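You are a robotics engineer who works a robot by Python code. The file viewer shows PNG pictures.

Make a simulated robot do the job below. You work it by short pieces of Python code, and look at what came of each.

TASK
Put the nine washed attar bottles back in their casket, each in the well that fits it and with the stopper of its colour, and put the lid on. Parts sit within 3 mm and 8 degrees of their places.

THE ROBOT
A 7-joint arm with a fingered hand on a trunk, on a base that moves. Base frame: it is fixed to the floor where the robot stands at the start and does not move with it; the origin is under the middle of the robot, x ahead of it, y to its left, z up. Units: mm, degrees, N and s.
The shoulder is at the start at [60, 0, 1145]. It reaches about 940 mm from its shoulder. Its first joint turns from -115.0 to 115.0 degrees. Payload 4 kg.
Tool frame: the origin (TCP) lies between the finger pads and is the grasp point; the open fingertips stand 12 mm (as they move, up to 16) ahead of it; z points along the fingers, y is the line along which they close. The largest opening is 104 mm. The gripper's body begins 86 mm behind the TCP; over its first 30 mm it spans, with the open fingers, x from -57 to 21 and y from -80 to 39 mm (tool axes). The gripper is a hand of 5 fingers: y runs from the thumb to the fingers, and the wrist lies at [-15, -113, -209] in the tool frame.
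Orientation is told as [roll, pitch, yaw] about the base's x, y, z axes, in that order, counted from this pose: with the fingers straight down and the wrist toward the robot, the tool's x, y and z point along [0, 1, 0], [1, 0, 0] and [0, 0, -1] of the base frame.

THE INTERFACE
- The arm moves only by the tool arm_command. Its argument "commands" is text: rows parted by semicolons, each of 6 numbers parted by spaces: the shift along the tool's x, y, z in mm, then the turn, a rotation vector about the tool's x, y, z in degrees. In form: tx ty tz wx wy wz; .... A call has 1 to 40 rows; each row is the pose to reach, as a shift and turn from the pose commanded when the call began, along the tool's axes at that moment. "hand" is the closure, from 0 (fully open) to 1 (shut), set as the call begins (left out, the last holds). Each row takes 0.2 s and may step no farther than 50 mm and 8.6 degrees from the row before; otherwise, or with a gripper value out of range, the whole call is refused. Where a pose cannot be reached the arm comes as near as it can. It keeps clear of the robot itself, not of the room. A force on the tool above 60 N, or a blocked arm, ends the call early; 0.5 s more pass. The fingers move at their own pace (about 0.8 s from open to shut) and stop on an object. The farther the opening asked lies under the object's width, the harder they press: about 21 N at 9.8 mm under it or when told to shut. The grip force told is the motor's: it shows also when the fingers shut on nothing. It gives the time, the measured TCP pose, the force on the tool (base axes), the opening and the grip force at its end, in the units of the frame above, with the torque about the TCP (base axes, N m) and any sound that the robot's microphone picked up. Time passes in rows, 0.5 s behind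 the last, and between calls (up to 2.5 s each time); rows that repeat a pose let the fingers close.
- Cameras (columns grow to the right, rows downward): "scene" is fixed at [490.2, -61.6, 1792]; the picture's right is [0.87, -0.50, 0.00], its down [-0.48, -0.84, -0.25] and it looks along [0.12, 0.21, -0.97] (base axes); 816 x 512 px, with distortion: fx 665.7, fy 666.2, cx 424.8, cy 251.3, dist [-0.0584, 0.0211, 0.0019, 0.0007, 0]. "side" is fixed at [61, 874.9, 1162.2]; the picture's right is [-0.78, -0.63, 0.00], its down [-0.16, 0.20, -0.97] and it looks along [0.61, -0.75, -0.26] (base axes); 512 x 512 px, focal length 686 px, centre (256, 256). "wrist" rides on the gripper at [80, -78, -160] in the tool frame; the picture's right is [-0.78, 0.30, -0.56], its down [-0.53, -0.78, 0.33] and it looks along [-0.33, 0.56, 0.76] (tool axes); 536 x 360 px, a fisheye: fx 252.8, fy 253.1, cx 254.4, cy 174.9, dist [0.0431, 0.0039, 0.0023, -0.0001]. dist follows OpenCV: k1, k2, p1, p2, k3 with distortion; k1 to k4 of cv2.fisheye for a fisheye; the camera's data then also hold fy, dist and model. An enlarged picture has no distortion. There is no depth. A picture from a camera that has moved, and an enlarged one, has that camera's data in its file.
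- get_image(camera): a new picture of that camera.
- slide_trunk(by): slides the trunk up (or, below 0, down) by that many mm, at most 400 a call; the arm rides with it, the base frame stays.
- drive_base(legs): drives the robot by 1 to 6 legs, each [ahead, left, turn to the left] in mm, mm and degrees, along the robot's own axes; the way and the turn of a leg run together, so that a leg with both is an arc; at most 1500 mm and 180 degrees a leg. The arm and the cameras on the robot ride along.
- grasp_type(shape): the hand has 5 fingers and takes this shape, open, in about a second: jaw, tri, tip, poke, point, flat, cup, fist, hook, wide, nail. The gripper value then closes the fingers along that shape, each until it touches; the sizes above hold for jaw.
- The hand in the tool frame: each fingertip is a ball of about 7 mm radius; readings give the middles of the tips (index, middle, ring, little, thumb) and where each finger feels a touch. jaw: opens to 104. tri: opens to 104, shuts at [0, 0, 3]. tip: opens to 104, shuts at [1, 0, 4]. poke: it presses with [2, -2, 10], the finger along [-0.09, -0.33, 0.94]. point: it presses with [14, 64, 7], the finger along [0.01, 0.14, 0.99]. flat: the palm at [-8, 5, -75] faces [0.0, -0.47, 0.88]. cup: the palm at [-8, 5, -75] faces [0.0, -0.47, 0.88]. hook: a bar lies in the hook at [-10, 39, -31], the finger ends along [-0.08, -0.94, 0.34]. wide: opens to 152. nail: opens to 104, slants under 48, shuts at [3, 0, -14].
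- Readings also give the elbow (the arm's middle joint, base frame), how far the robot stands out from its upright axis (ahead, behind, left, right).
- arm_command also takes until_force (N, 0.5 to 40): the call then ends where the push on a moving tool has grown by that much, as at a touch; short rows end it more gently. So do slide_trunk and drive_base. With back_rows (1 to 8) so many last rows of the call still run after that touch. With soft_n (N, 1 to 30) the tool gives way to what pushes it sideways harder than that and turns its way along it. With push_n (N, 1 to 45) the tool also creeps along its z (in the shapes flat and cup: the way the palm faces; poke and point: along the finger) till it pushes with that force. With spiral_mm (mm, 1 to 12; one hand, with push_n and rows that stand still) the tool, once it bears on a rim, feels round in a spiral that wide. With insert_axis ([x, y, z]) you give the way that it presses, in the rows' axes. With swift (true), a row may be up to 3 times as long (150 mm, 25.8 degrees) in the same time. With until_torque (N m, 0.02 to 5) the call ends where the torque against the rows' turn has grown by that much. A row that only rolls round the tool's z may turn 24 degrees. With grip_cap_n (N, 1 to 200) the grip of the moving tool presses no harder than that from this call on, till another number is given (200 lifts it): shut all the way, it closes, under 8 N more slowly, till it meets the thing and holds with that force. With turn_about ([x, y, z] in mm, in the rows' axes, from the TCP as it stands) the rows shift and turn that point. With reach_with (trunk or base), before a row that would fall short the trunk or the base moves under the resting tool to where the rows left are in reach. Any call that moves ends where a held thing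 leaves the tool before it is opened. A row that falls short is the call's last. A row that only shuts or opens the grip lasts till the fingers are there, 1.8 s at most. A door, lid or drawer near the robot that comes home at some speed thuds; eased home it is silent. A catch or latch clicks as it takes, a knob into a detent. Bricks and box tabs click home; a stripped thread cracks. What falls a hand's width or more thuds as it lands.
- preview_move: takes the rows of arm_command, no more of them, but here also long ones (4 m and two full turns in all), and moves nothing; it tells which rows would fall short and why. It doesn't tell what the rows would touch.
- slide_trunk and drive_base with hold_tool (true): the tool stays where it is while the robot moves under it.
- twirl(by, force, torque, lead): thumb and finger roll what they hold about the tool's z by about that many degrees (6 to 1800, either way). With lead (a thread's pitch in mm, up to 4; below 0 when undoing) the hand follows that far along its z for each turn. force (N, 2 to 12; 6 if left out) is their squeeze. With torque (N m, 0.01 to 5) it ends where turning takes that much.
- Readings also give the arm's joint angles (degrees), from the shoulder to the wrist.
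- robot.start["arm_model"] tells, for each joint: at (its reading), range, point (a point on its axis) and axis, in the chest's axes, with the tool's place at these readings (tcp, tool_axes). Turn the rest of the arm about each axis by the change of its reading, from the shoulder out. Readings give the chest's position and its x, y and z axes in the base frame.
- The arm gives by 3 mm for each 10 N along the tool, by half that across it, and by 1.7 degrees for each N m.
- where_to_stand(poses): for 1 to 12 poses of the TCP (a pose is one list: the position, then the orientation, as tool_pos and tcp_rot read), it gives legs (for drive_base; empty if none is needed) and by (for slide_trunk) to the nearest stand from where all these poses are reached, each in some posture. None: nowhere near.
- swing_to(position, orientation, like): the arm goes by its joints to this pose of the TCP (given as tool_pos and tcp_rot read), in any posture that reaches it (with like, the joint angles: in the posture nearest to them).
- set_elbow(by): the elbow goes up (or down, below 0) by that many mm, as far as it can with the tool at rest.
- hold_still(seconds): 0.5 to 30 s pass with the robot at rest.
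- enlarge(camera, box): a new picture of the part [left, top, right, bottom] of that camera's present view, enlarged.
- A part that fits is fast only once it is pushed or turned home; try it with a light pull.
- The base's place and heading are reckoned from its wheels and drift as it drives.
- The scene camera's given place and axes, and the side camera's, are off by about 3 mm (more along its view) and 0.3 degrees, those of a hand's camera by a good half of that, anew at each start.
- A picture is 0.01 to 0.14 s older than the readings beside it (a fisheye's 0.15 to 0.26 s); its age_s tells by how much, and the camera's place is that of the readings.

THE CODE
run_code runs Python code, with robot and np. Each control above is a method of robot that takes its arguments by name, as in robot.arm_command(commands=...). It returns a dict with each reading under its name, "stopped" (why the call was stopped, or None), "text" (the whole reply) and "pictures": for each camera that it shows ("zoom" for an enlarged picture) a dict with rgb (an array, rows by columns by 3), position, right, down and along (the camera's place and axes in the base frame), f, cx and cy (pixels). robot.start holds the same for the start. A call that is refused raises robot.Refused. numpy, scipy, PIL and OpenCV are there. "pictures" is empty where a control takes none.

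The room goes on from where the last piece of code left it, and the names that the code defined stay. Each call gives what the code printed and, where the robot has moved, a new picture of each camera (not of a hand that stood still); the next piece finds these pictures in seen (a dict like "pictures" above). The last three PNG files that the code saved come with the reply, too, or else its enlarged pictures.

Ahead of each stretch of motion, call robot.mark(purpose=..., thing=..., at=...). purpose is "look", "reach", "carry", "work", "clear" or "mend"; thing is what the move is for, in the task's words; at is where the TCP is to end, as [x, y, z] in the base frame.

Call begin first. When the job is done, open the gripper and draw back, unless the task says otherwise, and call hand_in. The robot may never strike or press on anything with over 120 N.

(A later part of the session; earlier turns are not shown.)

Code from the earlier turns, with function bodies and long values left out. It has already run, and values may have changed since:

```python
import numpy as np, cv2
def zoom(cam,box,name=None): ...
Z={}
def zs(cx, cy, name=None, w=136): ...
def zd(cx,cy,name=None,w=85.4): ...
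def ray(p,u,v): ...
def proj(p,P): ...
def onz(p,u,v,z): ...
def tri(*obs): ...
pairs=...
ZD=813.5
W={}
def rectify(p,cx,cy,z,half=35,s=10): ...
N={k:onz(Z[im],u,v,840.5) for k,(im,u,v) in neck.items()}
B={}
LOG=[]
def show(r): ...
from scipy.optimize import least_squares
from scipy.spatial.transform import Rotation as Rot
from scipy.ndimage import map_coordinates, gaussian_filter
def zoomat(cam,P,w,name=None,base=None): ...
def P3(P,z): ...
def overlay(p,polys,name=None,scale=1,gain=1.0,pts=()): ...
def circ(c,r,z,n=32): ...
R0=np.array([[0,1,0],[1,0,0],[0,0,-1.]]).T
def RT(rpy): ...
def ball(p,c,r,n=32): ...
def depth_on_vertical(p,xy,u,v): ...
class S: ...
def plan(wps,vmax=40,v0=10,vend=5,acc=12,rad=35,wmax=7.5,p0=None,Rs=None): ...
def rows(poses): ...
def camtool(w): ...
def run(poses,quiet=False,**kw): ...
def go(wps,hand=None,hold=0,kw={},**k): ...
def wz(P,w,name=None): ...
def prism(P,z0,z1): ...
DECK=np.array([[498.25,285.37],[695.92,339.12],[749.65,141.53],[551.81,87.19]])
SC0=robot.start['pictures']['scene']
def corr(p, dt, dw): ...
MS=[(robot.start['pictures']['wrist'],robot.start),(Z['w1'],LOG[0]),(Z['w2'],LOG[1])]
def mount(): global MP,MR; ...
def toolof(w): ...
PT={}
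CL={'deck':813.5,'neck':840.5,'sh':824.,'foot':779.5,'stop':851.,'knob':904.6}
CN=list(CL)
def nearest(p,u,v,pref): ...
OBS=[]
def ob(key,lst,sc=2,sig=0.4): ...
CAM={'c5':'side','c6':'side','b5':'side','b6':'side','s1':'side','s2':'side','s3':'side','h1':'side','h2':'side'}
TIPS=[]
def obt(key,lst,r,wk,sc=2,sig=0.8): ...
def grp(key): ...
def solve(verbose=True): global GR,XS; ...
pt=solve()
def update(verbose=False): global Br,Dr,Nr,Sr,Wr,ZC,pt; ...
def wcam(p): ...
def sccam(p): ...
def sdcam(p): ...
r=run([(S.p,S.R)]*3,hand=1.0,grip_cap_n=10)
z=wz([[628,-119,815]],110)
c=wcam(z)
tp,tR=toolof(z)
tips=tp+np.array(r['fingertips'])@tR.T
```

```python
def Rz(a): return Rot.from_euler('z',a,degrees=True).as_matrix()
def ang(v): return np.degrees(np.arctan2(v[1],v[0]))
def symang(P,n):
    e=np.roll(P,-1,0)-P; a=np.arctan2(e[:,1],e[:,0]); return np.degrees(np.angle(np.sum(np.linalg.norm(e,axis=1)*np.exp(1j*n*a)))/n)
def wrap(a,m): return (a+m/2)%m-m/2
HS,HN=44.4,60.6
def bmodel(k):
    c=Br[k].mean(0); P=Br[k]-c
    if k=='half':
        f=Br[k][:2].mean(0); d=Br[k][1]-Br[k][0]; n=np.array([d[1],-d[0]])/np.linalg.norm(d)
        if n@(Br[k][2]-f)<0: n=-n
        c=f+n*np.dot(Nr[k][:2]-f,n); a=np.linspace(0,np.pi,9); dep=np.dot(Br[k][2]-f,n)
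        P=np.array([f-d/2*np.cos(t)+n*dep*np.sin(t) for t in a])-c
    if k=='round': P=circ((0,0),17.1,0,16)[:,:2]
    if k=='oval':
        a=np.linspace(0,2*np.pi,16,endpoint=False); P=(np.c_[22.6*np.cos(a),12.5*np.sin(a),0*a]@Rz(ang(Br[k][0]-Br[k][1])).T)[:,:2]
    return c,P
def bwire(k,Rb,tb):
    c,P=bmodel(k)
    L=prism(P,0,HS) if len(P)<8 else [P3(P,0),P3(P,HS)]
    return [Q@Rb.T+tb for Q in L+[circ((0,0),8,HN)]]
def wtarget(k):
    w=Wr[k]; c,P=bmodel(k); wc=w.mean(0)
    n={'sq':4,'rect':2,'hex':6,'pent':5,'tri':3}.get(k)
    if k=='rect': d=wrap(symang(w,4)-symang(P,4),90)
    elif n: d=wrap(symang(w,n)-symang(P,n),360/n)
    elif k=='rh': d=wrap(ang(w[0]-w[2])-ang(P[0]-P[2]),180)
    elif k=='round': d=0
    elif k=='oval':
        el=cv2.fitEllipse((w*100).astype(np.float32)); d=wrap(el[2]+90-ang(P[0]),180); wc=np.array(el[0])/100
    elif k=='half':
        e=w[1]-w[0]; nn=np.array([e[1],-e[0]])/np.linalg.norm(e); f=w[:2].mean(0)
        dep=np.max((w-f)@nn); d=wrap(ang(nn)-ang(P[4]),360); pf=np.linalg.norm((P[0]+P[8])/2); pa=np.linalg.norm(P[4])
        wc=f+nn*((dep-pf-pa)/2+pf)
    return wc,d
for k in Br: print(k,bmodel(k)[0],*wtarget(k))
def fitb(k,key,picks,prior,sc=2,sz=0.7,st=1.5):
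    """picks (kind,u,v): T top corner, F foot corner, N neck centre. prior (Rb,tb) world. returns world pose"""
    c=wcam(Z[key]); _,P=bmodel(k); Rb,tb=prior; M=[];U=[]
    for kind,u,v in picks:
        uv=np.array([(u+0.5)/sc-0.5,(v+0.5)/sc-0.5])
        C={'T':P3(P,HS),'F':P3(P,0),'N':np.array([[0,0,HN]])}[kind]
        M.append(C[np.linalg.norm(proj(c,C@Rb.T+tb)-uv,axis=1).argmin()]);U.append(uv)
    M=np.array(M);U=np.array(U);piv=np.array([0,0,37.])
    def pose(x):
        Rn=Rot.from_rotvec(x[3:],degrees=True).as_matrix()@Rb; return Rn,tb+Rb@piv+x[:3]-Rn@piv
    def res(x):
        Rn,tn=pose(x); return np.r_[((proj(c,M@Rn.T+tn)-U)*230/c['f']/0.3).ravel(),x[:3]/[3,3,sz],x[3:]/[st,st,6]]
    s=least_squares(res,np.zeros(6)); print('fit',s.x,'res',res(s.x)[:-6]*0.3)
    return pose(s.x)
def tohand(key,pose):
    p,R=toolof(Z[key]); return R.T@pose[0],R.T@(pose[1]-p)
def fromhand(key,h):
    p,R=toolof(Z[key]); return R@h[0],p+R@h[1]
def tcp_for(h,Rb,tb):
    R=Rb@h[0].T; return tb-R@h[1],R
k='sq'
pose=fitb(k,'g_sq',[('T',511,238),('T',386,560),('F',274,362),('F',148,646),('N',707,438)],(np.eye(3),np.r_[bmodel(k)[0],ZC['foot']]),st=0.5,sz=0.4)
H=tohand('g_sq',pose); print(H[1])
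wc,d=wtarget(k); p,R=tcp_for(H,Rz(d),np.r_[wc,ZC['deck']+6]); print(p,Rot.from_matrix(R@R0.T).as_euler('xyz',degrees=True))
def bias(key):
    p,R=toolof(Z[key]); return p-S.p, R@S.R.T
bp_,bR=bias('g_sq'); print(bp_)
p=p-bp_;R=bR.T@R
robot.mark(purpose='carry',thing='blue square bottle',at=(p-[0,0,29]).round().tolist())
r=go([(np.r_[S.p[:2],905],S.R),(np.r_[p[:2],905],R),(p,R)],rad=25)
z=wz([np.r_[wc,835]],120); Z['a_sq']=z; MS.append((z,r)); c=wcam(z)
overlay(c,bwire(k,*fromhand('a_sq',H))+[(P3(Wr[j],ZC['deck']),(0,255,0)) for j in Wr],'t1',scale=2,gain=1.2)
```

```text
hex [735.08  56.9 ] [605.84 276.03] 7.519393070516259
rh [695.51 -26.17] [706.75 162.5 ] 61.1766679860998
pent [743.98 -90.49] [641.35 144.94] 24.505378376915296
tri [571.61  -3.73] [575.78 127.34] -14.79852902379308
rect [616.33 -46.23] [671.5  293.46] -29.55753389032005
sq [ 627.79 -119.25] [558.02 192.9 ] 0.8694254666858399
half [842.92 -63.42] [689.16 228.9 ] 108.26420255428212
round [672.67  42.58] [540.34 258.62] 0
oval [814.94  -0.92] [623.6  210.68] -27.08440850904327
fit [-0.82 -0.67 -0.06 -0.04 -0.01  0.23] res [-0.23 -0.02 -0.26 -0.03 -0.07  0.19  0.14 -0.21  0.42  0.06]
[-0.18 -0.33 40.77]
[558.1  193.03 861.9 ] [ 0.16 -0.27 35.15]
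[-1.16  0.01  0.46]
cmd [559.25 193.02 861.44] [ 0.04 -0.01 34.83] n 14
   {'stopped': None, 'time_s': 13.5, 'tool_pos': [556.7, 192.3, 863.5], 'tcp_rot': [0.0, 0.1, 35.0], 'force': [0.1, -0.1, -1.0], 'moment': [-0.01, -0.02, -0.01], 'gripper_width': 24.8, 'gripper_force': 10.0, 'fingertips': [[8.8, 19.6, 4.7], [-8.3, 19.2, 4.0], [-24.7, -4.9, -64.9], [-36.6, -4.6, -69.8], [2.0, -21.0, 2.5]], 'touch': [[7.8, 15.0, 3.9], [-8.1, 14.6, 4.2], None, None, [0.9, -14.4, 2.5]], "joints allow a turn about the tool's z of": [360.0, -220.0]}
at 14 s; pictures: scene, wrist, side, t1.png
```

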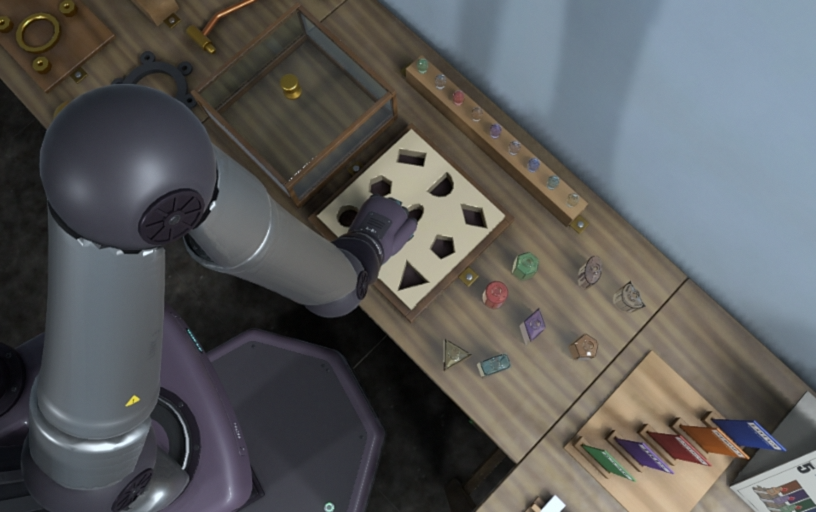

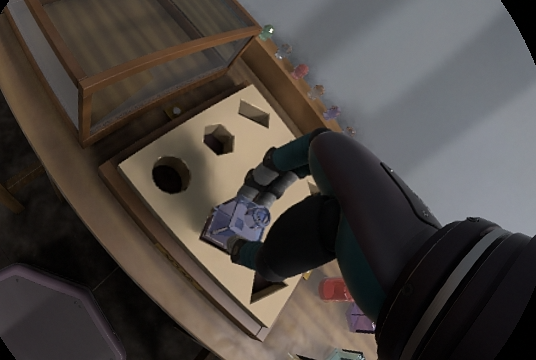

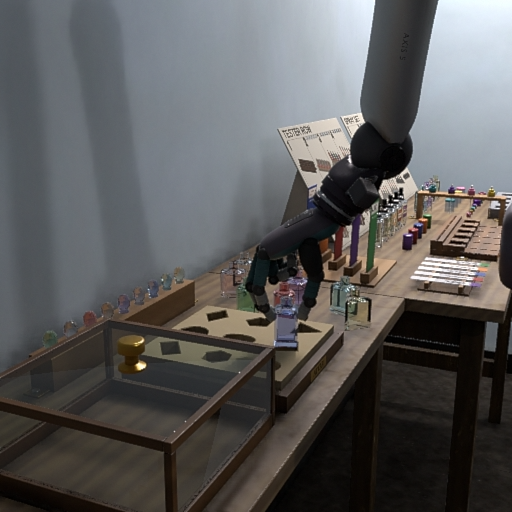

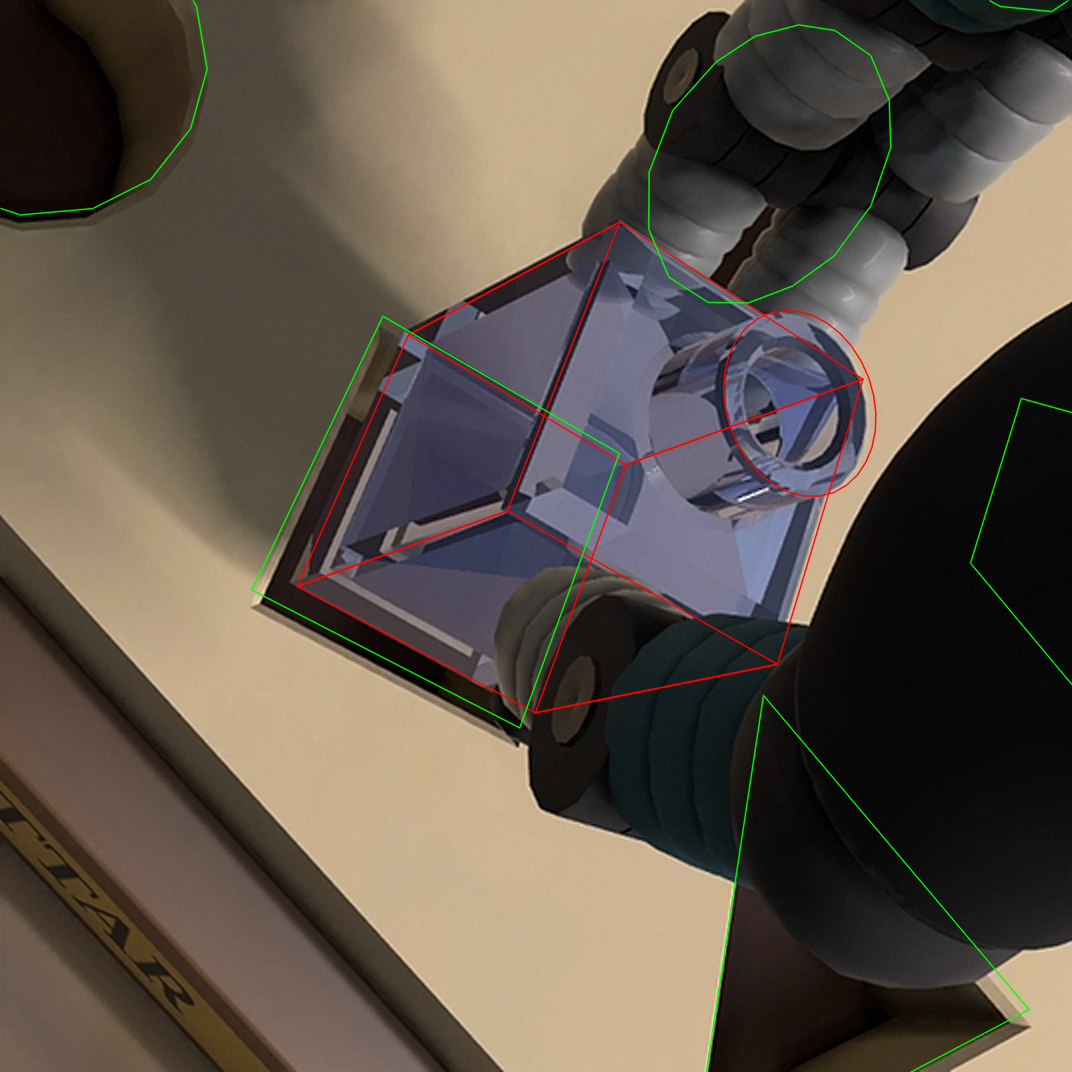

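```python
def edge_samples(skip=()):
    E=[]
    def add(P,sign,step,name):
        c=P.mean(0)
        for a,b in zip(P,np.roll(P,-1,0)):
            L=np.linalg.norm(b-a); t=(b-a)/L; n=np.array([-t[1],t[0]])
            if n@((a+b)/2-c)<0: n=-n
            m=max(1,int((L-6)/step)+1)
            for s in (np.linspace(3,L-3,m) if m>1 else [L/2]):
                E.append((np.r_[a+t*s,ZC['deck']],np.r_[t,0],np.r_[n*sign,0],name))
    add(Dr[:,:2],-1,6,'deck')
    for k in Wr:
        if k not in skip: add(Wr[k],1,4,k)
    return E
def tiles(base,E,w=100):
    uv=proj(wcam(base),[e[0] for e in E]); T=[]; done=np.zeros(len(E),bool)
    d=(np.array([e[0] for e in E])-base['position']);cs=d@base['along']/np.linalg.norm(d,axis=1)
    ok=(uv[:,0]>10)&(uv[:,0]<526)&(uv[:,1]>10)&(uv[:,1]<350)&(cs>0.62)&~((uv[:,0]>325)&(uv[:,1]>130))
    while (ok&~done).any() and len(T)<10:
        idx=np.where(ok&~done)[0]
        best=max(idx,key=lambda i:(np.abs(uv[idx]-uv[i]).max(1)<w*0.42).sum())
        u,v=np.clip(uv[best],[w/2,w/2],[536-w/2,360-w/2])
        z=zoom('wrist',[u-w/2,v-w/2,u+w/2,v+w/2])
        q=proj(wcam(z),[E[i][0] for i in idx]); ins=(q>30).all(1)&(q<505).all(1)
        done[best]=True; done[idx[ins]]=True
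        if ins.sum()>2: T.append((z,idx[ins]))
    return T
def find_edge(img,c,e,rng,rad=1.2):
    X,t,n,_=e; s=np.arange(rng+1.5,-rng-0.5,-0.1); a=np.linspace(-rad,rad,5)
    P=(X+s[:,None,None]*n+a[None,:,None]*t).reshape(-1,3); uv=proj(c,P)
    pr=np.stack([map_coordinates(img[...,j],[uv[:,1],uv[:,0]],order=1,mode='nearest') for j in range(3)],1).reshape(len(s),5,3).mean(1)
    dk=pr[:10].mean(0)
    if not(dk[0]>70 and 0.80<dk[1]/dk[0]<1.02 and 0.58<dk[2]/dk[0]<0.82): return None
    I=np.log(pr.mean(1)+8); g=np.abs(np.gradient(gaussian_filter(I,1.0)))*10
    for i in range(3,len(s)-2):
        if g[i]>0.09 and g[i]>=g[i-1] and g[i]>g[i+1]:
            if i<14: return None
            den=g[i-1]-2*g[i]+g[i+1]; return s[i]-0.1*0.5*(g[i-1]-g[i+1])/den
    return None
FIX={}
_toolof0=toolof
def fixed(p):
    g=tuple(np.round(p['position'],1))
    return corr(p,FIX[g][:3],FIX[g][3:]) if g in FIX else p
def tool(key): return toolof(fixed(Z[key]))
def wc_(key): return wcam(fixed(Z[key]))
def locate(skip=(),verbose=True):
    base=robot.get_image(camera='wrist')['pictures']['wrist']; E=edge_samples(skip); T=tiles(base,E)
    x=np.zeros(6)
    for rng in (3.5,2.5,1.6):
        M=[]
        for z,idx in T:
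            img=z['rgb'].astype(float); c=wcam(corr(z,x[:3],x[3:]))
            for i in idx:
                s=find_edge(img,c,E[i],rng)
                if s is not None:
                    d=E[i][0]+s*E[i][2]-c['position']; M.append((i,Rot.from_rotvec(x[3:],degrees=True).inv().apply(d)))
        D=np.array([m[1] for m in M]);X=np.array([E[m[0]][0] for m in M]);Nn=np.array([E[m[0]][2] for m in M])
        def res(y):
            o=wcam(corr(base,y[:3],y[3:]))['position']; d=Rot.from_rotvec(y[3:],degrees=True).apply(D)
            Y=o+d*((ZC['deck']-o[2])/d[:,2])[:,None]
            return np.r_[((Y-X)*Nn).sum(1)/0.3,y[:3]/0.6,y[3:]/0.07]
        x=least_squares(res,x,loss='cauchy',f_scale=1.5).x
    rr=res(x)[:-6]*0.3
    FIX[tuple(np.round(base['position'],1))]=x
    if verbose: print('locate',x,'n',len(M),'inl',(np.abs(rr)<0.4).sum(),'med',np.median(np.abs(rr)).round(2),{nm:sum(1 for m,q in zip(M,rr) if E[m[0]][3]==nm and abs(q)<0.4) for nm in ['deck']+list(Wr)})
    return x
def fitb(k,key,picks,prior,sc=2,sz=0.7,st=1.5):
    c=wc_(key); _,P=bmodel(k); Rb,tb=prior; M=[];U=[]
    for kind,u,v in picks:
        uv=np.array([(u+0.5)/sc-0.5,(v+0.5)/sc-0.5])
        C={'T':P3(P,HS),'F':P3(P,0),'N':np.array([[0,0,HN]])}[kind]
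        M.append(C[np.linalg.norm(proj(c,C@Rb.T+tb)-uv,axis=1).argmin()]);U.append(uv)
    M=np.array(M);U=np.array(U);piv=np.array([0,0,37.])
    def pose(x):
        Rn=Rot.from_rotvec(x[3:],degrees=True).as_matrix()@Rb; return Rn,tb+Rb@piv+x[:3]-Rn@piv
    def res(x):
        Rn,tn=pose(x); return np.r_[((proj(c,M@Rn.T+tn)-U)*230/c['f']/0.3).ravel(),x[:3]/[3,3,sz],x[3:]/[st,st,6]]
    s=least_squares(res,np.zeros(6)); print('fit',s.x,'res',res(s.x)[:-6]*0.3)
    return pose(s.x)
def tohand(key,pose):
    p,R=tool(key); return R.T@pose[0],R.T@(pose[1]-p)
def fromhand(key,h):
    p,R=tool(key); return R@h[0],p+R@h[1]
locate()
print(tool('a_sq')[0],toolof(Z['a_sq'])[0],S.p)
Rb,tb=fromhand('a_sq',H); print('bottle',tb,'well',wc,Rot.from_matrix(Rb).as_rotvec(degrees=True),d)
overlay(wc_('a_sq'),bwire(k,Rb,tb)+[(P3(Wr[j],ZC['deck']),(0,255,0)) for j in Wr]+[(Dr,(0,255,0))],'t1',scale=2,gain=1.2)
z=zoomat('side',[np.r_[wc,840]],86)
overlay(sdcam(z),bwire(k,Rb,tb)+[(P3(Wr[j],ZC['deck']),(0,255,0)) for j in Wr],'t2',scale=2,gain=1.3)
```

```text
locate [ 0.38  1.62  0.86 -0.06 -0.    0.11] n 196 inl 139 med 0.17 {'deck': 83, 'rect': 18, 'hex': 13, 'half': 3, 'sq': 8, 'rh': 2, 'pent': 0, 'tri': 5, 'round': 7, 'oval': 0}
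[557.84 193.93 862.51] [557.41 192.28 861.63] [559.25 193.02 861.44]
bottle [557.57 193.51 821.74] well [558.02 192.9 ] [-0.41  0.27  0.77] 0.8694254666858399
at 14 s; pictures: t1.png, t2.png
```

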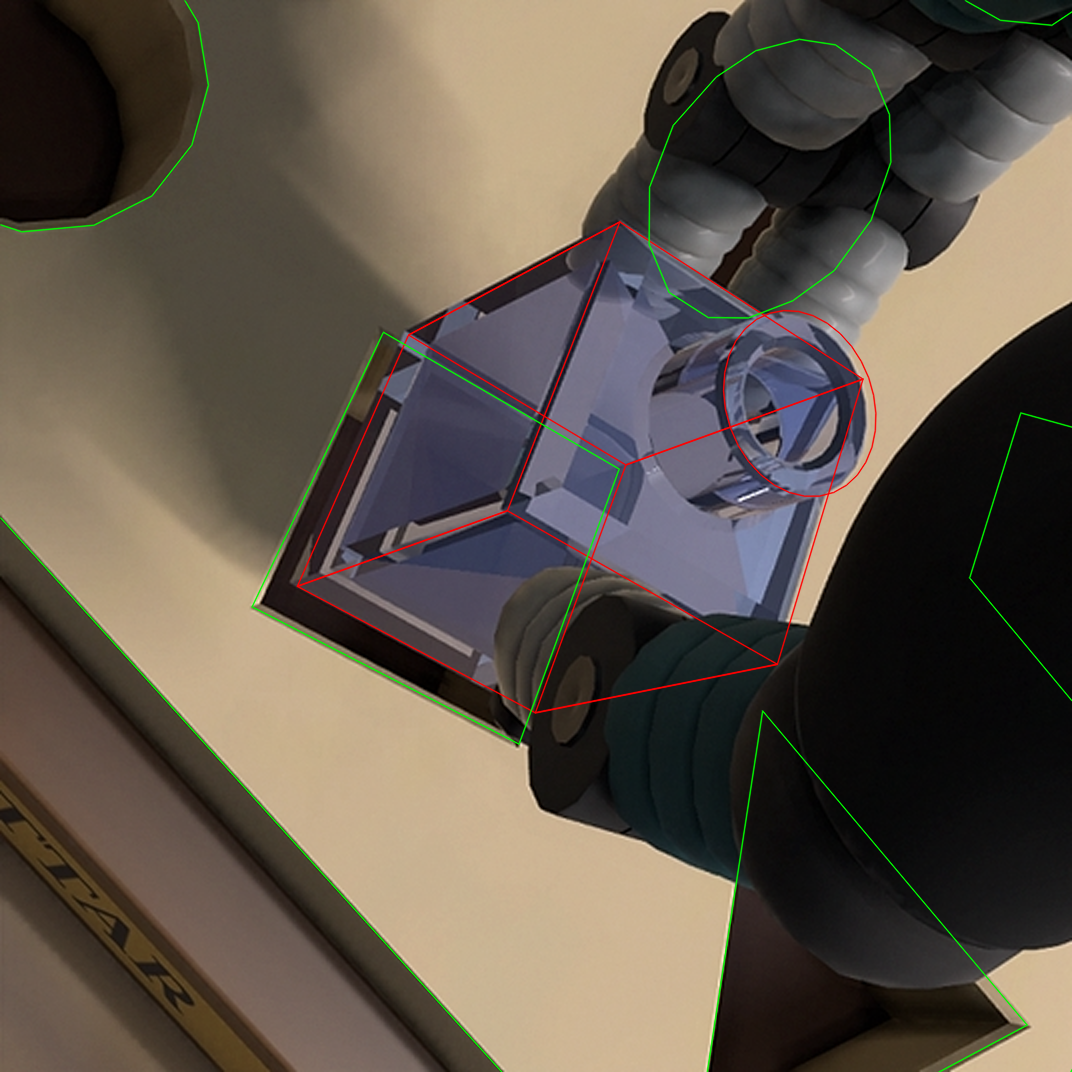

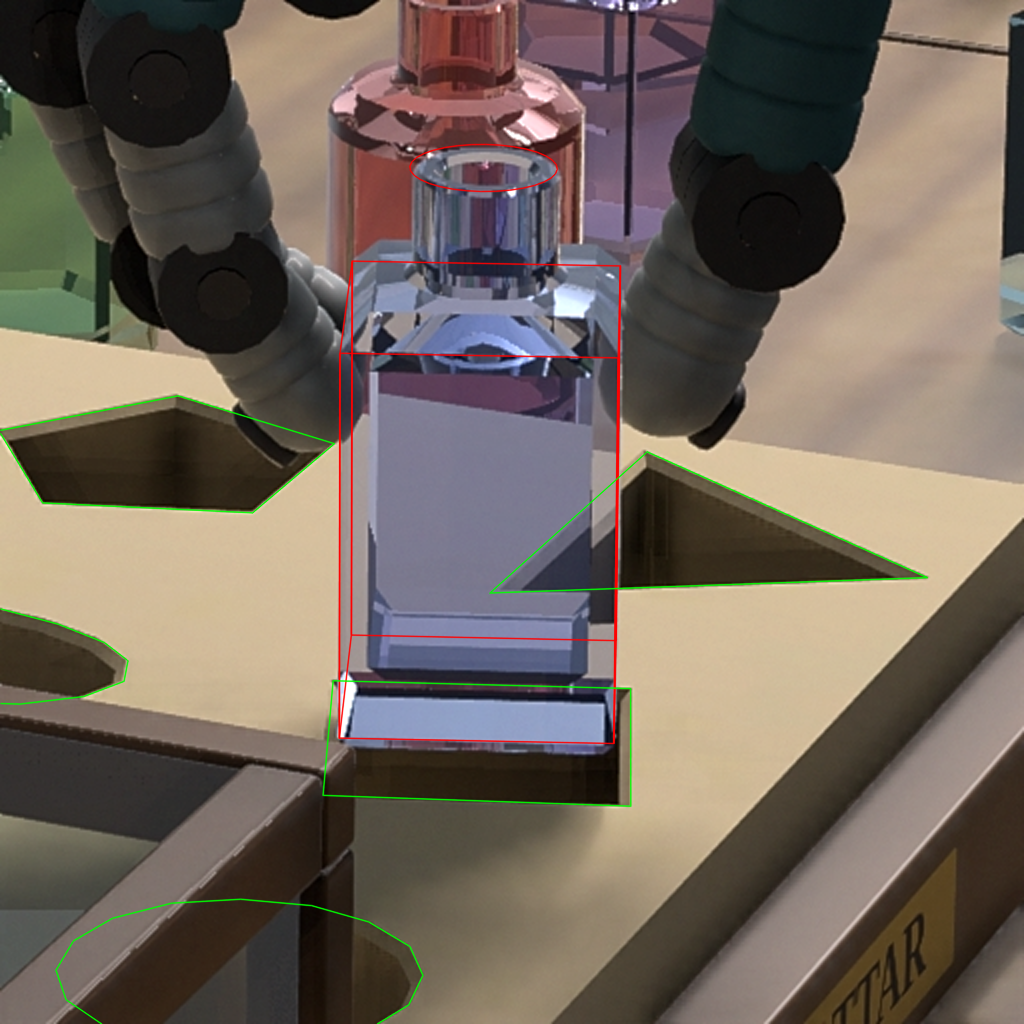

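```python
def sync(r):
    S.p=np.array(r['tool_pos'],float); S.R=RT(r['tcp_rot'])
def insert(dp,dR,depth,first=3,f=4,step=4.5):
    p0=S.p.copy(); R=dR@S.R; ps=[(p0+np.r_[dp[:2],-first],R)]
    n=int(np.ceil((depth-first-3)/step))
    for z in list(np.linspace(first,depth-3,n+1)[1:])+[depth-1.3,depth]: ps.append((p0+np.r_[dp[:2],-z],R))
    r=run(ps,until_force=f)
    if r['stopped']: print('START',p0); 
    return r
r=insert(np.array([0.45,-0.6]),np.eye(3),29.5)
z=zoomat('side',[np.r_[wc,830]],86)
overlay(sdcam(z),bwire(k,Rz(d),np.r_[wc,792.1]),'t2',scale=2,gain=1.3)
```

```text
cmd [559.7  192.42 831.94] [ 0.04 -0.01 34.83] n 9
   {'stopped': None, 'time_s': 15.7, 'tool_pos': [558.3, 192.9, 833.7], 'tcp_rot': [0.0, 0.1, 35.0], 'force': [0.2, -0.2, 0.0], 'moment': [0.0, -0.02, 0.01], 'gripper_width': 24.8, 'gripper_force': 10.1, 'fingertips': [[8.8, 19.6, 4.7], [-8.3, 19.2, 4.0], [-24.7, -4.9, -64.9], [-36.6, -4.6, -69.8], [2.0, -21.0, 2.5]], 'touch': [[8.2, 15.4, 4.0], [-7.6, 14.9, 4.0], None, None, [0.9, -14.4, 2.0]], "joints allow a turn about the tool's z of": [20.0, -220.0]}
at 16 s; pictures: scene, wrist, side, t2.png
```

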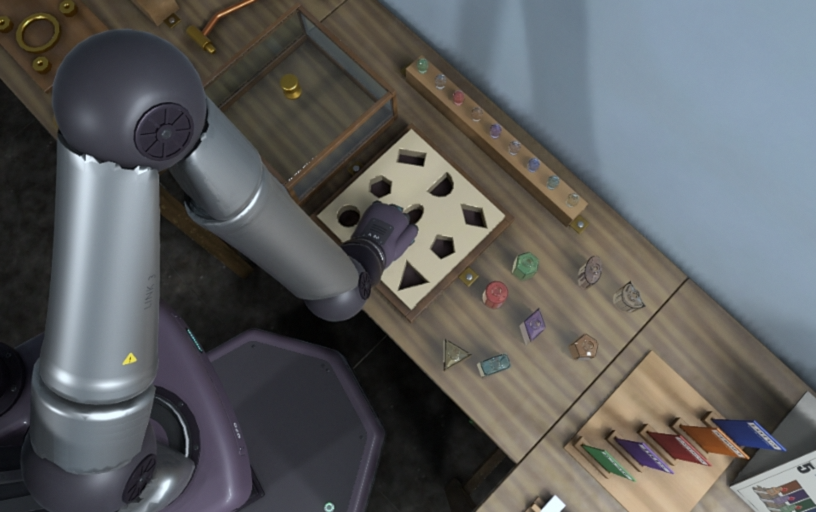

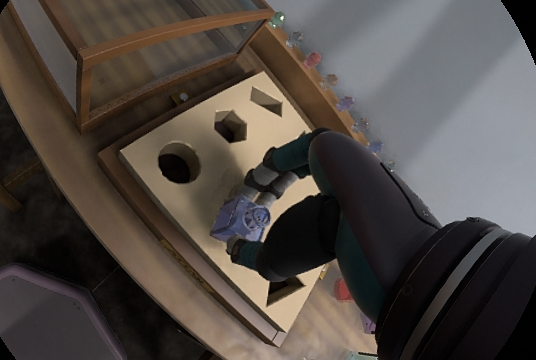

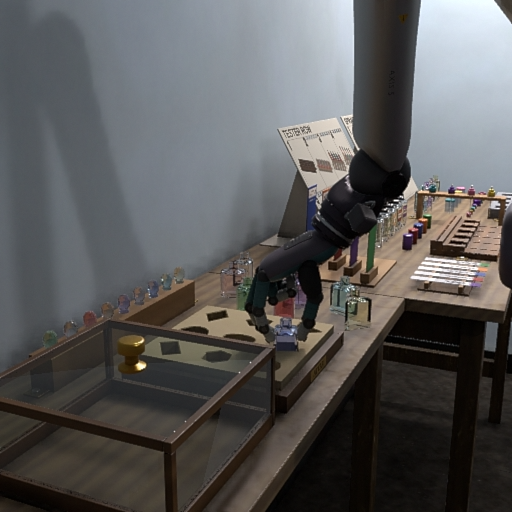

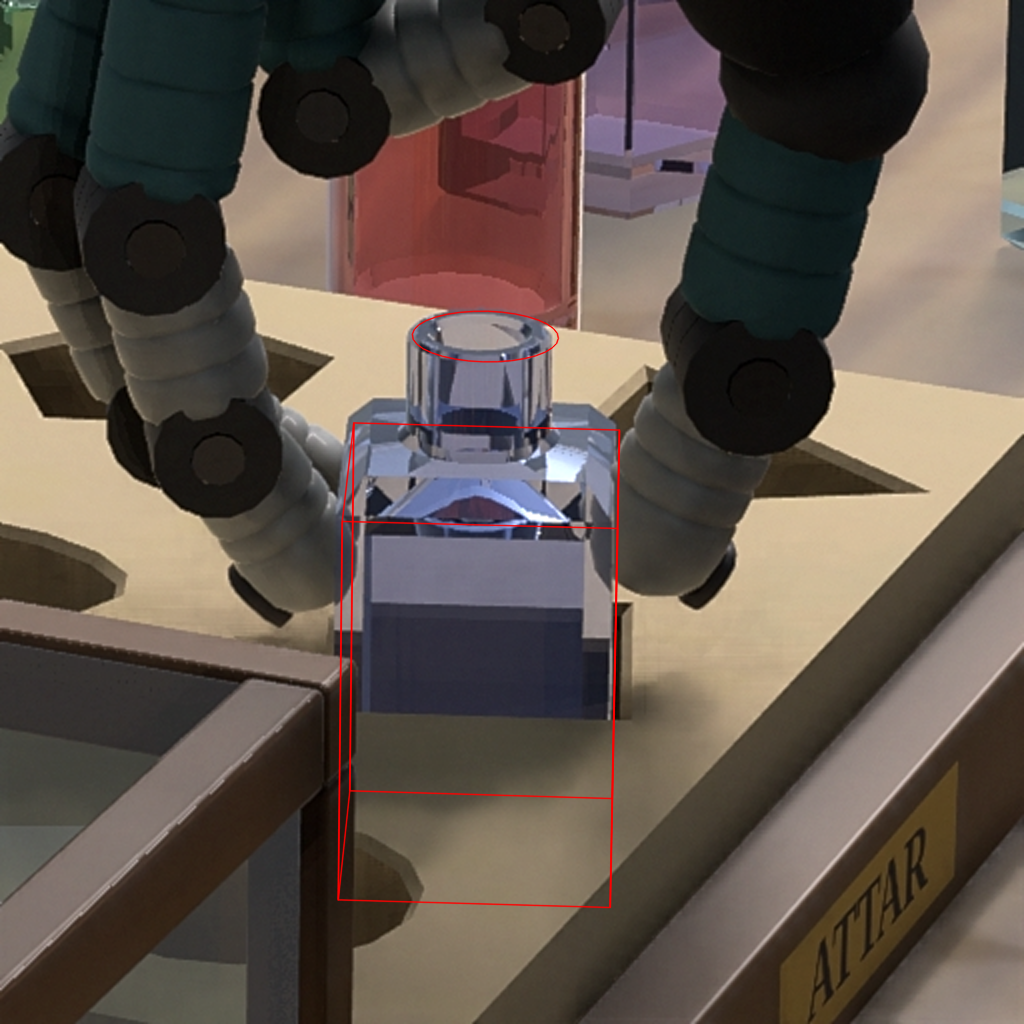

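```python
def pdist(P,q):
    dd=[];ins=True;c=P.mean(0)
    for a,b in zip(P,np.roll(P,-1,0)):
        t=np.clip((q-a)@(b-a)/((b-a)@(b-a)),0,1);dd.append(np.linalg.norm(a+t*(b-a)-q))
        n=np.array([-(b-a)[1],(b-a)[0]]); 
        if (n@(q-a))*(n@(c-a))<0: ins=False
    return -min(dd) if ins else min(dd)
def hand_spheres(Y):
    L=[]
    for x in(-8.7,8.7):
        for t in(0,.5,1): L.append(([x,Y+9*t,4-11*t],7+t))
        for t in(.5,1): L.append(([x,Y+9+7*t,-7-23*t],8.5))
    for t in(0,.5,1): L.append(([0,-Y-9.6*t,2.5-16*t],7.5+t))
    return L
def clear(tcp,psi,Y,objs):
    R=RT([0,0,psi]);out={}
    for nm,P,zt in objs:
        m=min(np.hypot(max(pdist(P,(tcp+R@c)[:2]),0),max((tcp+R@c)[2]-zt,0))-r for c,r in hand_spheres(Y))
        out[nm]=min(out.get(nm,1e9),m)
    return {k:round(float(v),1) for k,v in out.items() if v<14}
def objs(where,skip):
    O=[]
    for j in Br:
        if j==skip: continue
        c,P=bmodel(j);z0=ZC['foot']
        if where=='well': c,dd=wtarget(j);P=(P3(P,0)@Rz(dd).T)[:,:2];z0=792.1
        O+=[(j,P+c,z0+HS+3),(j,circ(c,8,0,12)[:,:2],z0+HN)]
    return O
cands={'rect':[(79.6,22)],'hex':[(18,32),(-42,32)],'pent':[(-9.5,33)],'rh':[(-12.7,28.6),(-78.6,28.6)],'oval':[(-48.1,25)],'round':[(0,34),(30,34),(-30,34),(60,34)],'half':[(-2.6,27)]}
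for j,L in cands.items():
    for psi,w in L:
        c,P=bmodel(j);wc2,dd=wtarget(j)
        print(j,psi,'table',clear(np.r_[c,823],psi,w/2+14,objs('table',j)),'well',round(psi+dd,1),clear(np.r_[wc2,833],psi+dd,w/2+11,objs('well',j)))
print(LOG[-1]['joint angles'],LOG[-1]['trunk travel left (down, up)'])
```

```text
rect 79.6 table {'tri': 11.3} well 50.0 {}
hex 18 table {'round': 2.0} well 25.5 {'rect': 6.1, 'round': 8.5}
hex -42 table {} well -34.5 {}
pent -9.5 table {} well 15.0 {'rh': 8.6, 'tri': 10.4}
rh -12.7 table {} well 48.5 {}
rh -78.6 table {'round': 10.8} well -17.4 {}
oval -48.1 table {'half': 6.3} well -75.2 {'hex': 9.7, 'pent': 9.2}
round 0 table {'hex': -0.9} well 0 {'hex': 5.5}
round 30 table {'hex': -1.1} well 30 {'hex': 5.1}
round -30 table {'hex': 9.2} well -30 {'sq': 11.9}
round 60 table {'hex': 13.0} well 60 {}
half -2.6 table {} well 105.7 {'rh': 2.4, 'rect': 3.6}
[-35.9, 50.0, -26.8, 129.9, 140.5, 43.9, -150.0] [-725.0, 265.0]
at 16 s; pictures: none, as the robot has not moved
```

```python
def closure(w): return float(np.clip(1-(w/102.2)*0.968,0,1))
BIAS=np.array([-0.9,0.4,0.5])
def ppath(tgt,psi,zc=885,zend=None,up=None):
    tgt=np.array(tgt,float)
    return [(np.r_[S.p[:2],zc],S.R),(np.r_[tgt[:2],zc],psi),(tgt,psi)]
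k='rect';c,P=bmodel(k)
ps=plan(ppath(np.r_[c,823]-BIAS,79.6),rad=25)
print(len(ps),robot.preview_move(commands=rows(ps))['text'])
```

```text
12 every row is in reach
fingertips at the last pose, as now bent (base frame): [[612.0, -26.0, 819.0], [628.0, -28.0, 819.0], [640.0, -56.0, 888.0], [652.0, -58.0, 893.0], [612.0, -67.0, 820.0]]
at 16 s; pictures: scene, wrist, side
```

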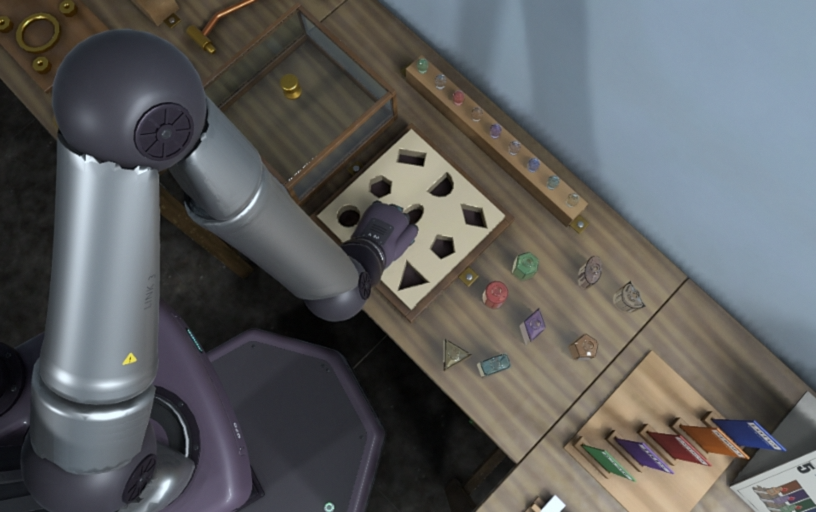

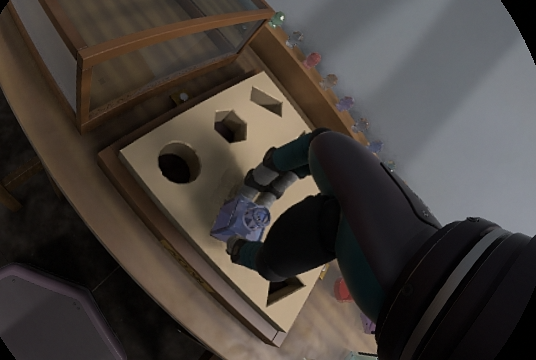

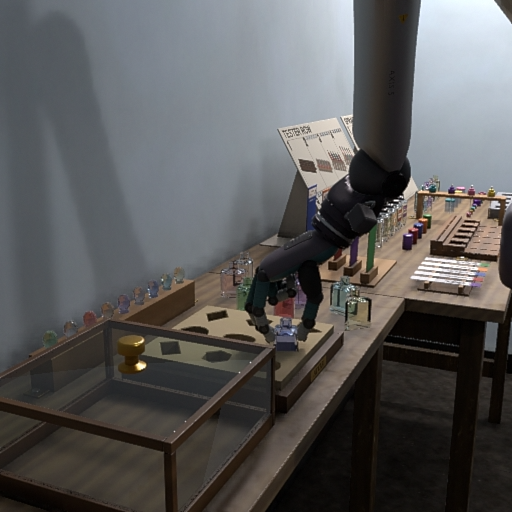

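```python
def release(w,thing,up=32):
    robot.mark(purpose='clear',thing=thing,at=(S.p+[0,0,up]).round().tolist())
    ps=[(S.p.copy(),S.R.copy())]*2+[(S.p+[0,0,h*up],S.R.copy()) for h in (0.15,0.5,1.0)]
    return run(ps,hand=closure(w),quiet=True)
def reach(tgt,psi,w,thing,zc=885):
    robot.mark(purpose='reach',thing=thing,at=np.round(tgt).tolist())
    tgt=np.array(tgt,float)-BIAS
    a=S.p.copy(); d=tgt[:2]-a[:2]; d/=np.linalg.norm(d)
    wps=[(np.r_[a[:2]+d*15,zc],S.R),(np.r_[tgt[:2],zc],psi),(tgt,psi)]
    ps=plan(wps,rad=22,v0=18,vend=4,acc=8)
    t=robot.preview_move(commands=rows(ps))['text']
    assert 'every row is in reach' in t,t
    r=run(ps,hand=closure(w)); print(r['joint angles']); return r
def grip(k,f=10):
    r=run([(S.p,S.R)]*2,hand=1.0,grip_cap_n=f)
    key='g_'+k; z=wz([np.r_[S.p[:2],S.p[2]-8]],110); Z[key]=z; MS.append((z,r))
    print('tool-cmd',tool(key)[0]-S.p)
    overlay(wc_(key),bwire(k,np.eye(3),np.r_[bmodel(k)[0],ZC['foot']]),'t1',scale=2,gain=1.4)
    return r
r=release(41,'blue square bottle'); print(r['gripper_width'],r['tool_pos'],r['stopped'])
k='rect';c,P=bmodel(k)
r=reach(np.r_[c,823],79.6,38,'teal rectangular bottle')
if not r['stopped'] and np.linalg.norm(np.array(r['tool_pos'])-S.p)<4: r=grip(k)
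```

```text
41.0 [556.5, 192.0, 866.1] None
cmd [617.23 -46.63 822.5 ] [ 0.   0.  79.6] n 12
   {'stopped': None, 'time_s': 20.6, 'tool_pos': [616.1, -47.7, 822.9], 'tcp_rot': [-0.1, -0.3, 79.8], 'force': [-0.1, 0.0, 0.2], 'moment': [-0.03, 0.0, -0.01], 'gripper_width': 38.9, 'gripper_force': 0.1, 'fingertips': [[8.7, 25.6, 3.4], [-9.1, 26.4, 4.4], [-25.0, -7.7, -55.9], [-36.1, -7.9, -62.2], [0.2, -26.5, 2.2]], "joints allow a turn about the tool's z of": [360.0, -130.0]}
[4.2, 63.7, -34.3, 93.2, 73.3, 73.0, -157.3]
cmd [617.23 -46.63 822.5 ] [ 0.   0.  79.6] n 2
   {'stopped': None, 'time_s': 22.8, 'tool_pos': [616.1, -47.7, 822.7], 'tcp_rot': [-0.1, -0.3, 79.8], 'force': [-1.0, -0.2, 0.1], 'mean force': [0.06, 0.13, -0.14], 'moment': [-0.02, 0.03, -0.01], 'gripper_width': 19.8, 'gripper_force': 9.7, 'fingertips': [[9.0, 15.4, 3.3], [-9.1, 14.4, 2.8], [-25.5, -7.1, -62.0], [-36.0, -7.1, -68.3], [0.8, -17.2, 2.7]], 'touch': [[9.1, 10.9, 4.1], [-8.7, 9.2, 2.9], None, None, [0.5, -11.8, 2.1]], "joints allow a turn about the tool's z of": [360.0, -130.0]}
tool-cmd [-0.16 -0.51 -0.36]
at 23 s; pictures: scene, wrist, side, t1.png
```

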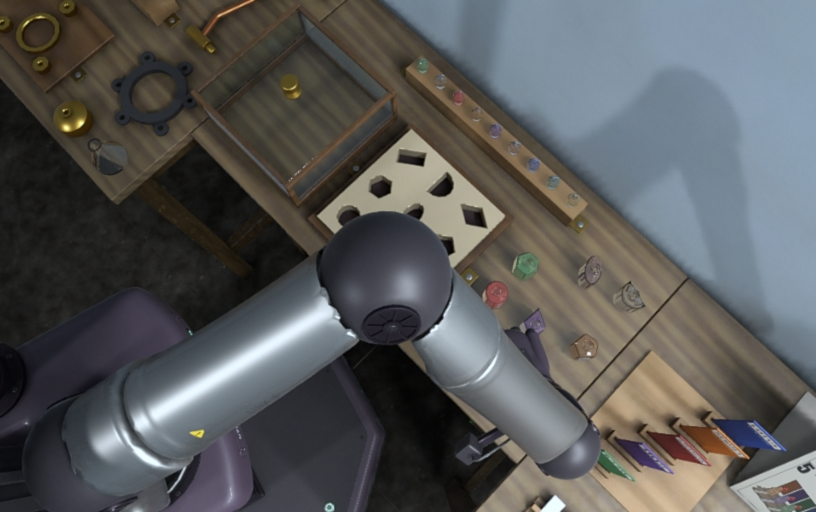

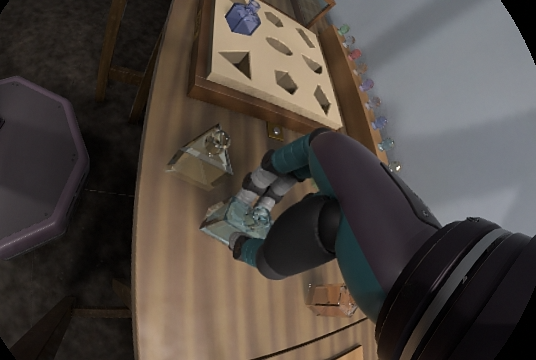

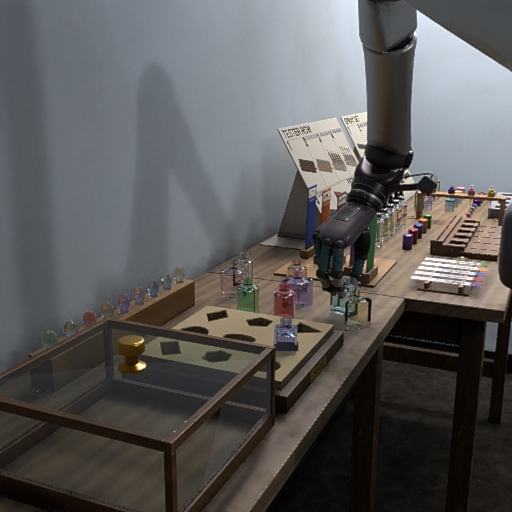

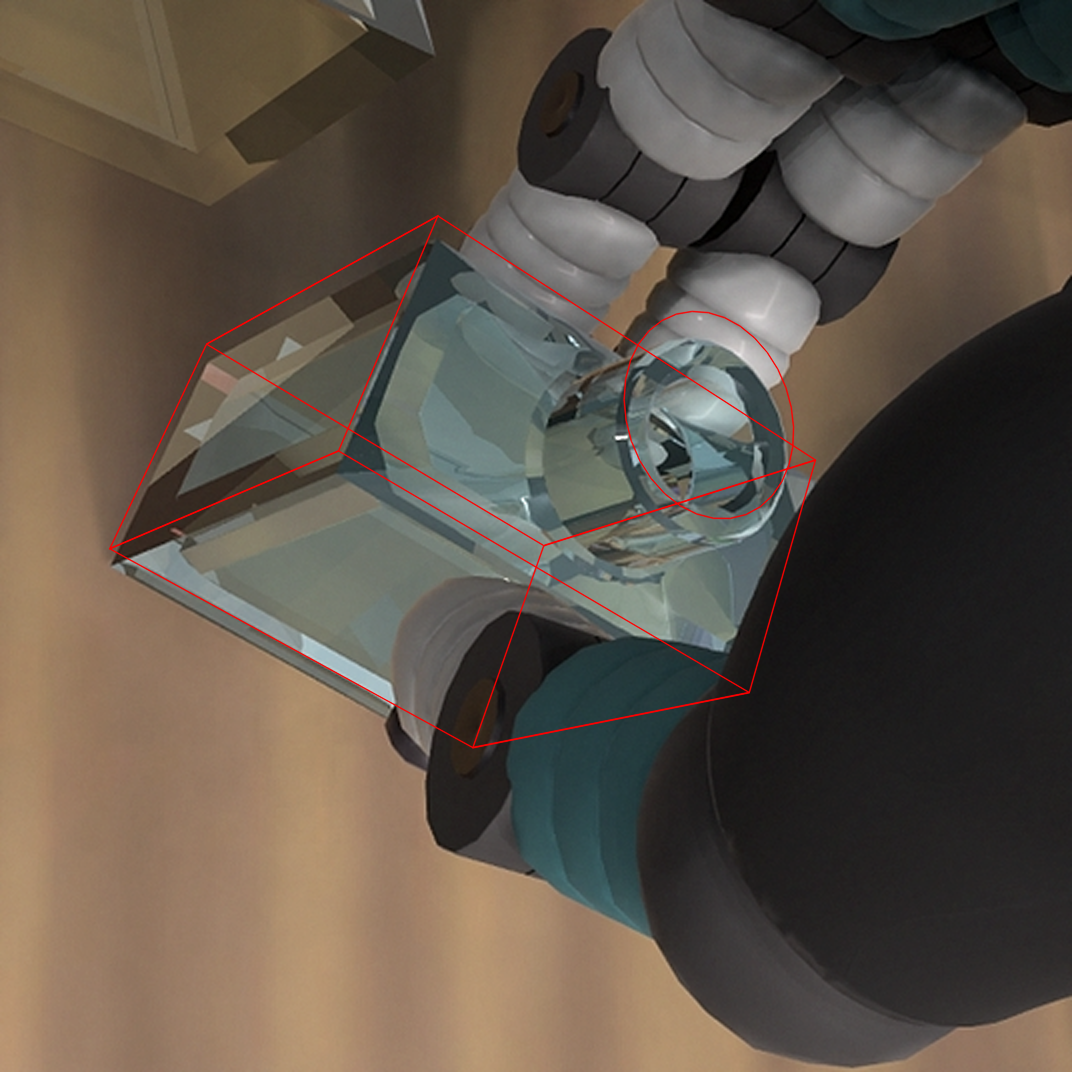

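```python
def look(k,key,H):
    wc,d=wtarget(k)
    z=wz([np.r_[wc,838]],115); Z[key]=z; locate()
    Rb,tb=fromhand(key,H); print('tool-cmd',tool(key)[0]-S.p,'bottle',tb,'well',wc,Rot.from_matrix(Rb@Rz(-d)).as_rotvec(degrees=True))
    G=[(P3(Wr[k],ZC['deck']),(0,255,0))]
    overlay(wc_(key),bwire(k,Rb,tb)+G,'t1',scale=2,gain=1.25)
    z=zoomat('side',[np.r_[wc,843]],86); Z[key+'s']=z
    overlay(sdcam(z),bwire(k,Rb,tb)+G,'t2',scale=2,gain=1.4)
def carry(k,H,thing,d=None,zc=None):
    wc,d0=wtarget(k); d=d0 if d is None else d
    p,R=tcp_for(H,Rz(d),np.r_[wc,ZC['deck']+6]); p=p-BIAS; R=Rz(-0.2)@R
    zc=zc or p[2]+50
    robot.mark(purpose='carry',thing=thing,at=(p-[0,0,29]).round().tolist())
    ps=plan([(np.r_[S.p[:2],zc],S.R),(np.r_[p[:2],zc],R),(p,R)],rad=22,acc=10,vend=4)
    t=robot.preview_move(commands=rows(ps))['text']
    assert 'every row is in reach' in t,t
    r=run(ps); print(r['joint angles'])
    look(k,'a_'+k,H); MS.append((Z['a_'+k],r))
def gfit(k,picks,st=0.6):
    pose=fitb(k,'g_'+k,picks,(np.eye(3),np.r_[bmodel(k)[0],ZC['foot']]),st=st,sz=0.4)
    H=tohand('g_'+k,pose); print('in hand',H[1]); return H
H=gfit('rect',[('T',438,240),('T',338,470),('F',207,363),('F',111,563),('N',702,443)])
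carry('rect',H,'teal rectangular bottle')
```

```text
fit [ 0.43 -2.02 -0.36  0.24 -0.27 -1.31] res [ 0.08 -0.2  -0.45  0.19  0.26 -0.12 -0.32  0.2   0.52 -0.15]
in hand [ 0.07 -1.03 40.26]
cmd [673.21 293.9  860.88] [ 0.05  0.2  51.23] n 16
   {'stopped': None, 'time_s': 26.6, 'tool_pos': [670.7, 293.3, 862.1], 'tcp_rot': [0.0, 0.1, 51.2], 'force': [-0.6, 0.6, -0.9], 'moment': [0.02, 0.0, -0.01], 'gripper_width': 20.2, 'gripper_force': 9.6, 'fingertips': [[9.0, 15.4, 3.3], [-9.1, 14.4, 2.8], [-24.7, -4.3, -65.6], [-36.8, -6.1, -71.0], [-0.2, -16.7, 1.8]], 'touch': [[8.6, 10.2, 2.4], [-8.8, 10.6, 3.3], None, None, [-0.1, -11.7, 2.5]], "joints allow a turn about the tool's z of": [360.0, -170.0]}
[-37.3, 51.8, -25.4, 102.7, 105.0, 35.1, -120.3]
locate [ 0.43  1.04  1.04  0.03 -0.21  0.19] n 149 inl 116 med 0.19 {'deck': 35, 'rect': 15, 'hex': 20, 'half': 17, 'sq': 0, 'rh': 10, 'pent': 0, 'tri': 0, 'round': 8, 'oval': 11}
tool-cmd [-1.08  0.34  1.46] bottle [671.51 293.48 822.08] well [671.5  293.46] [ 0.11 -0.27 -0.17]
at 27 s; pictures: scene, wrist, side, t1.png, t2.png
```

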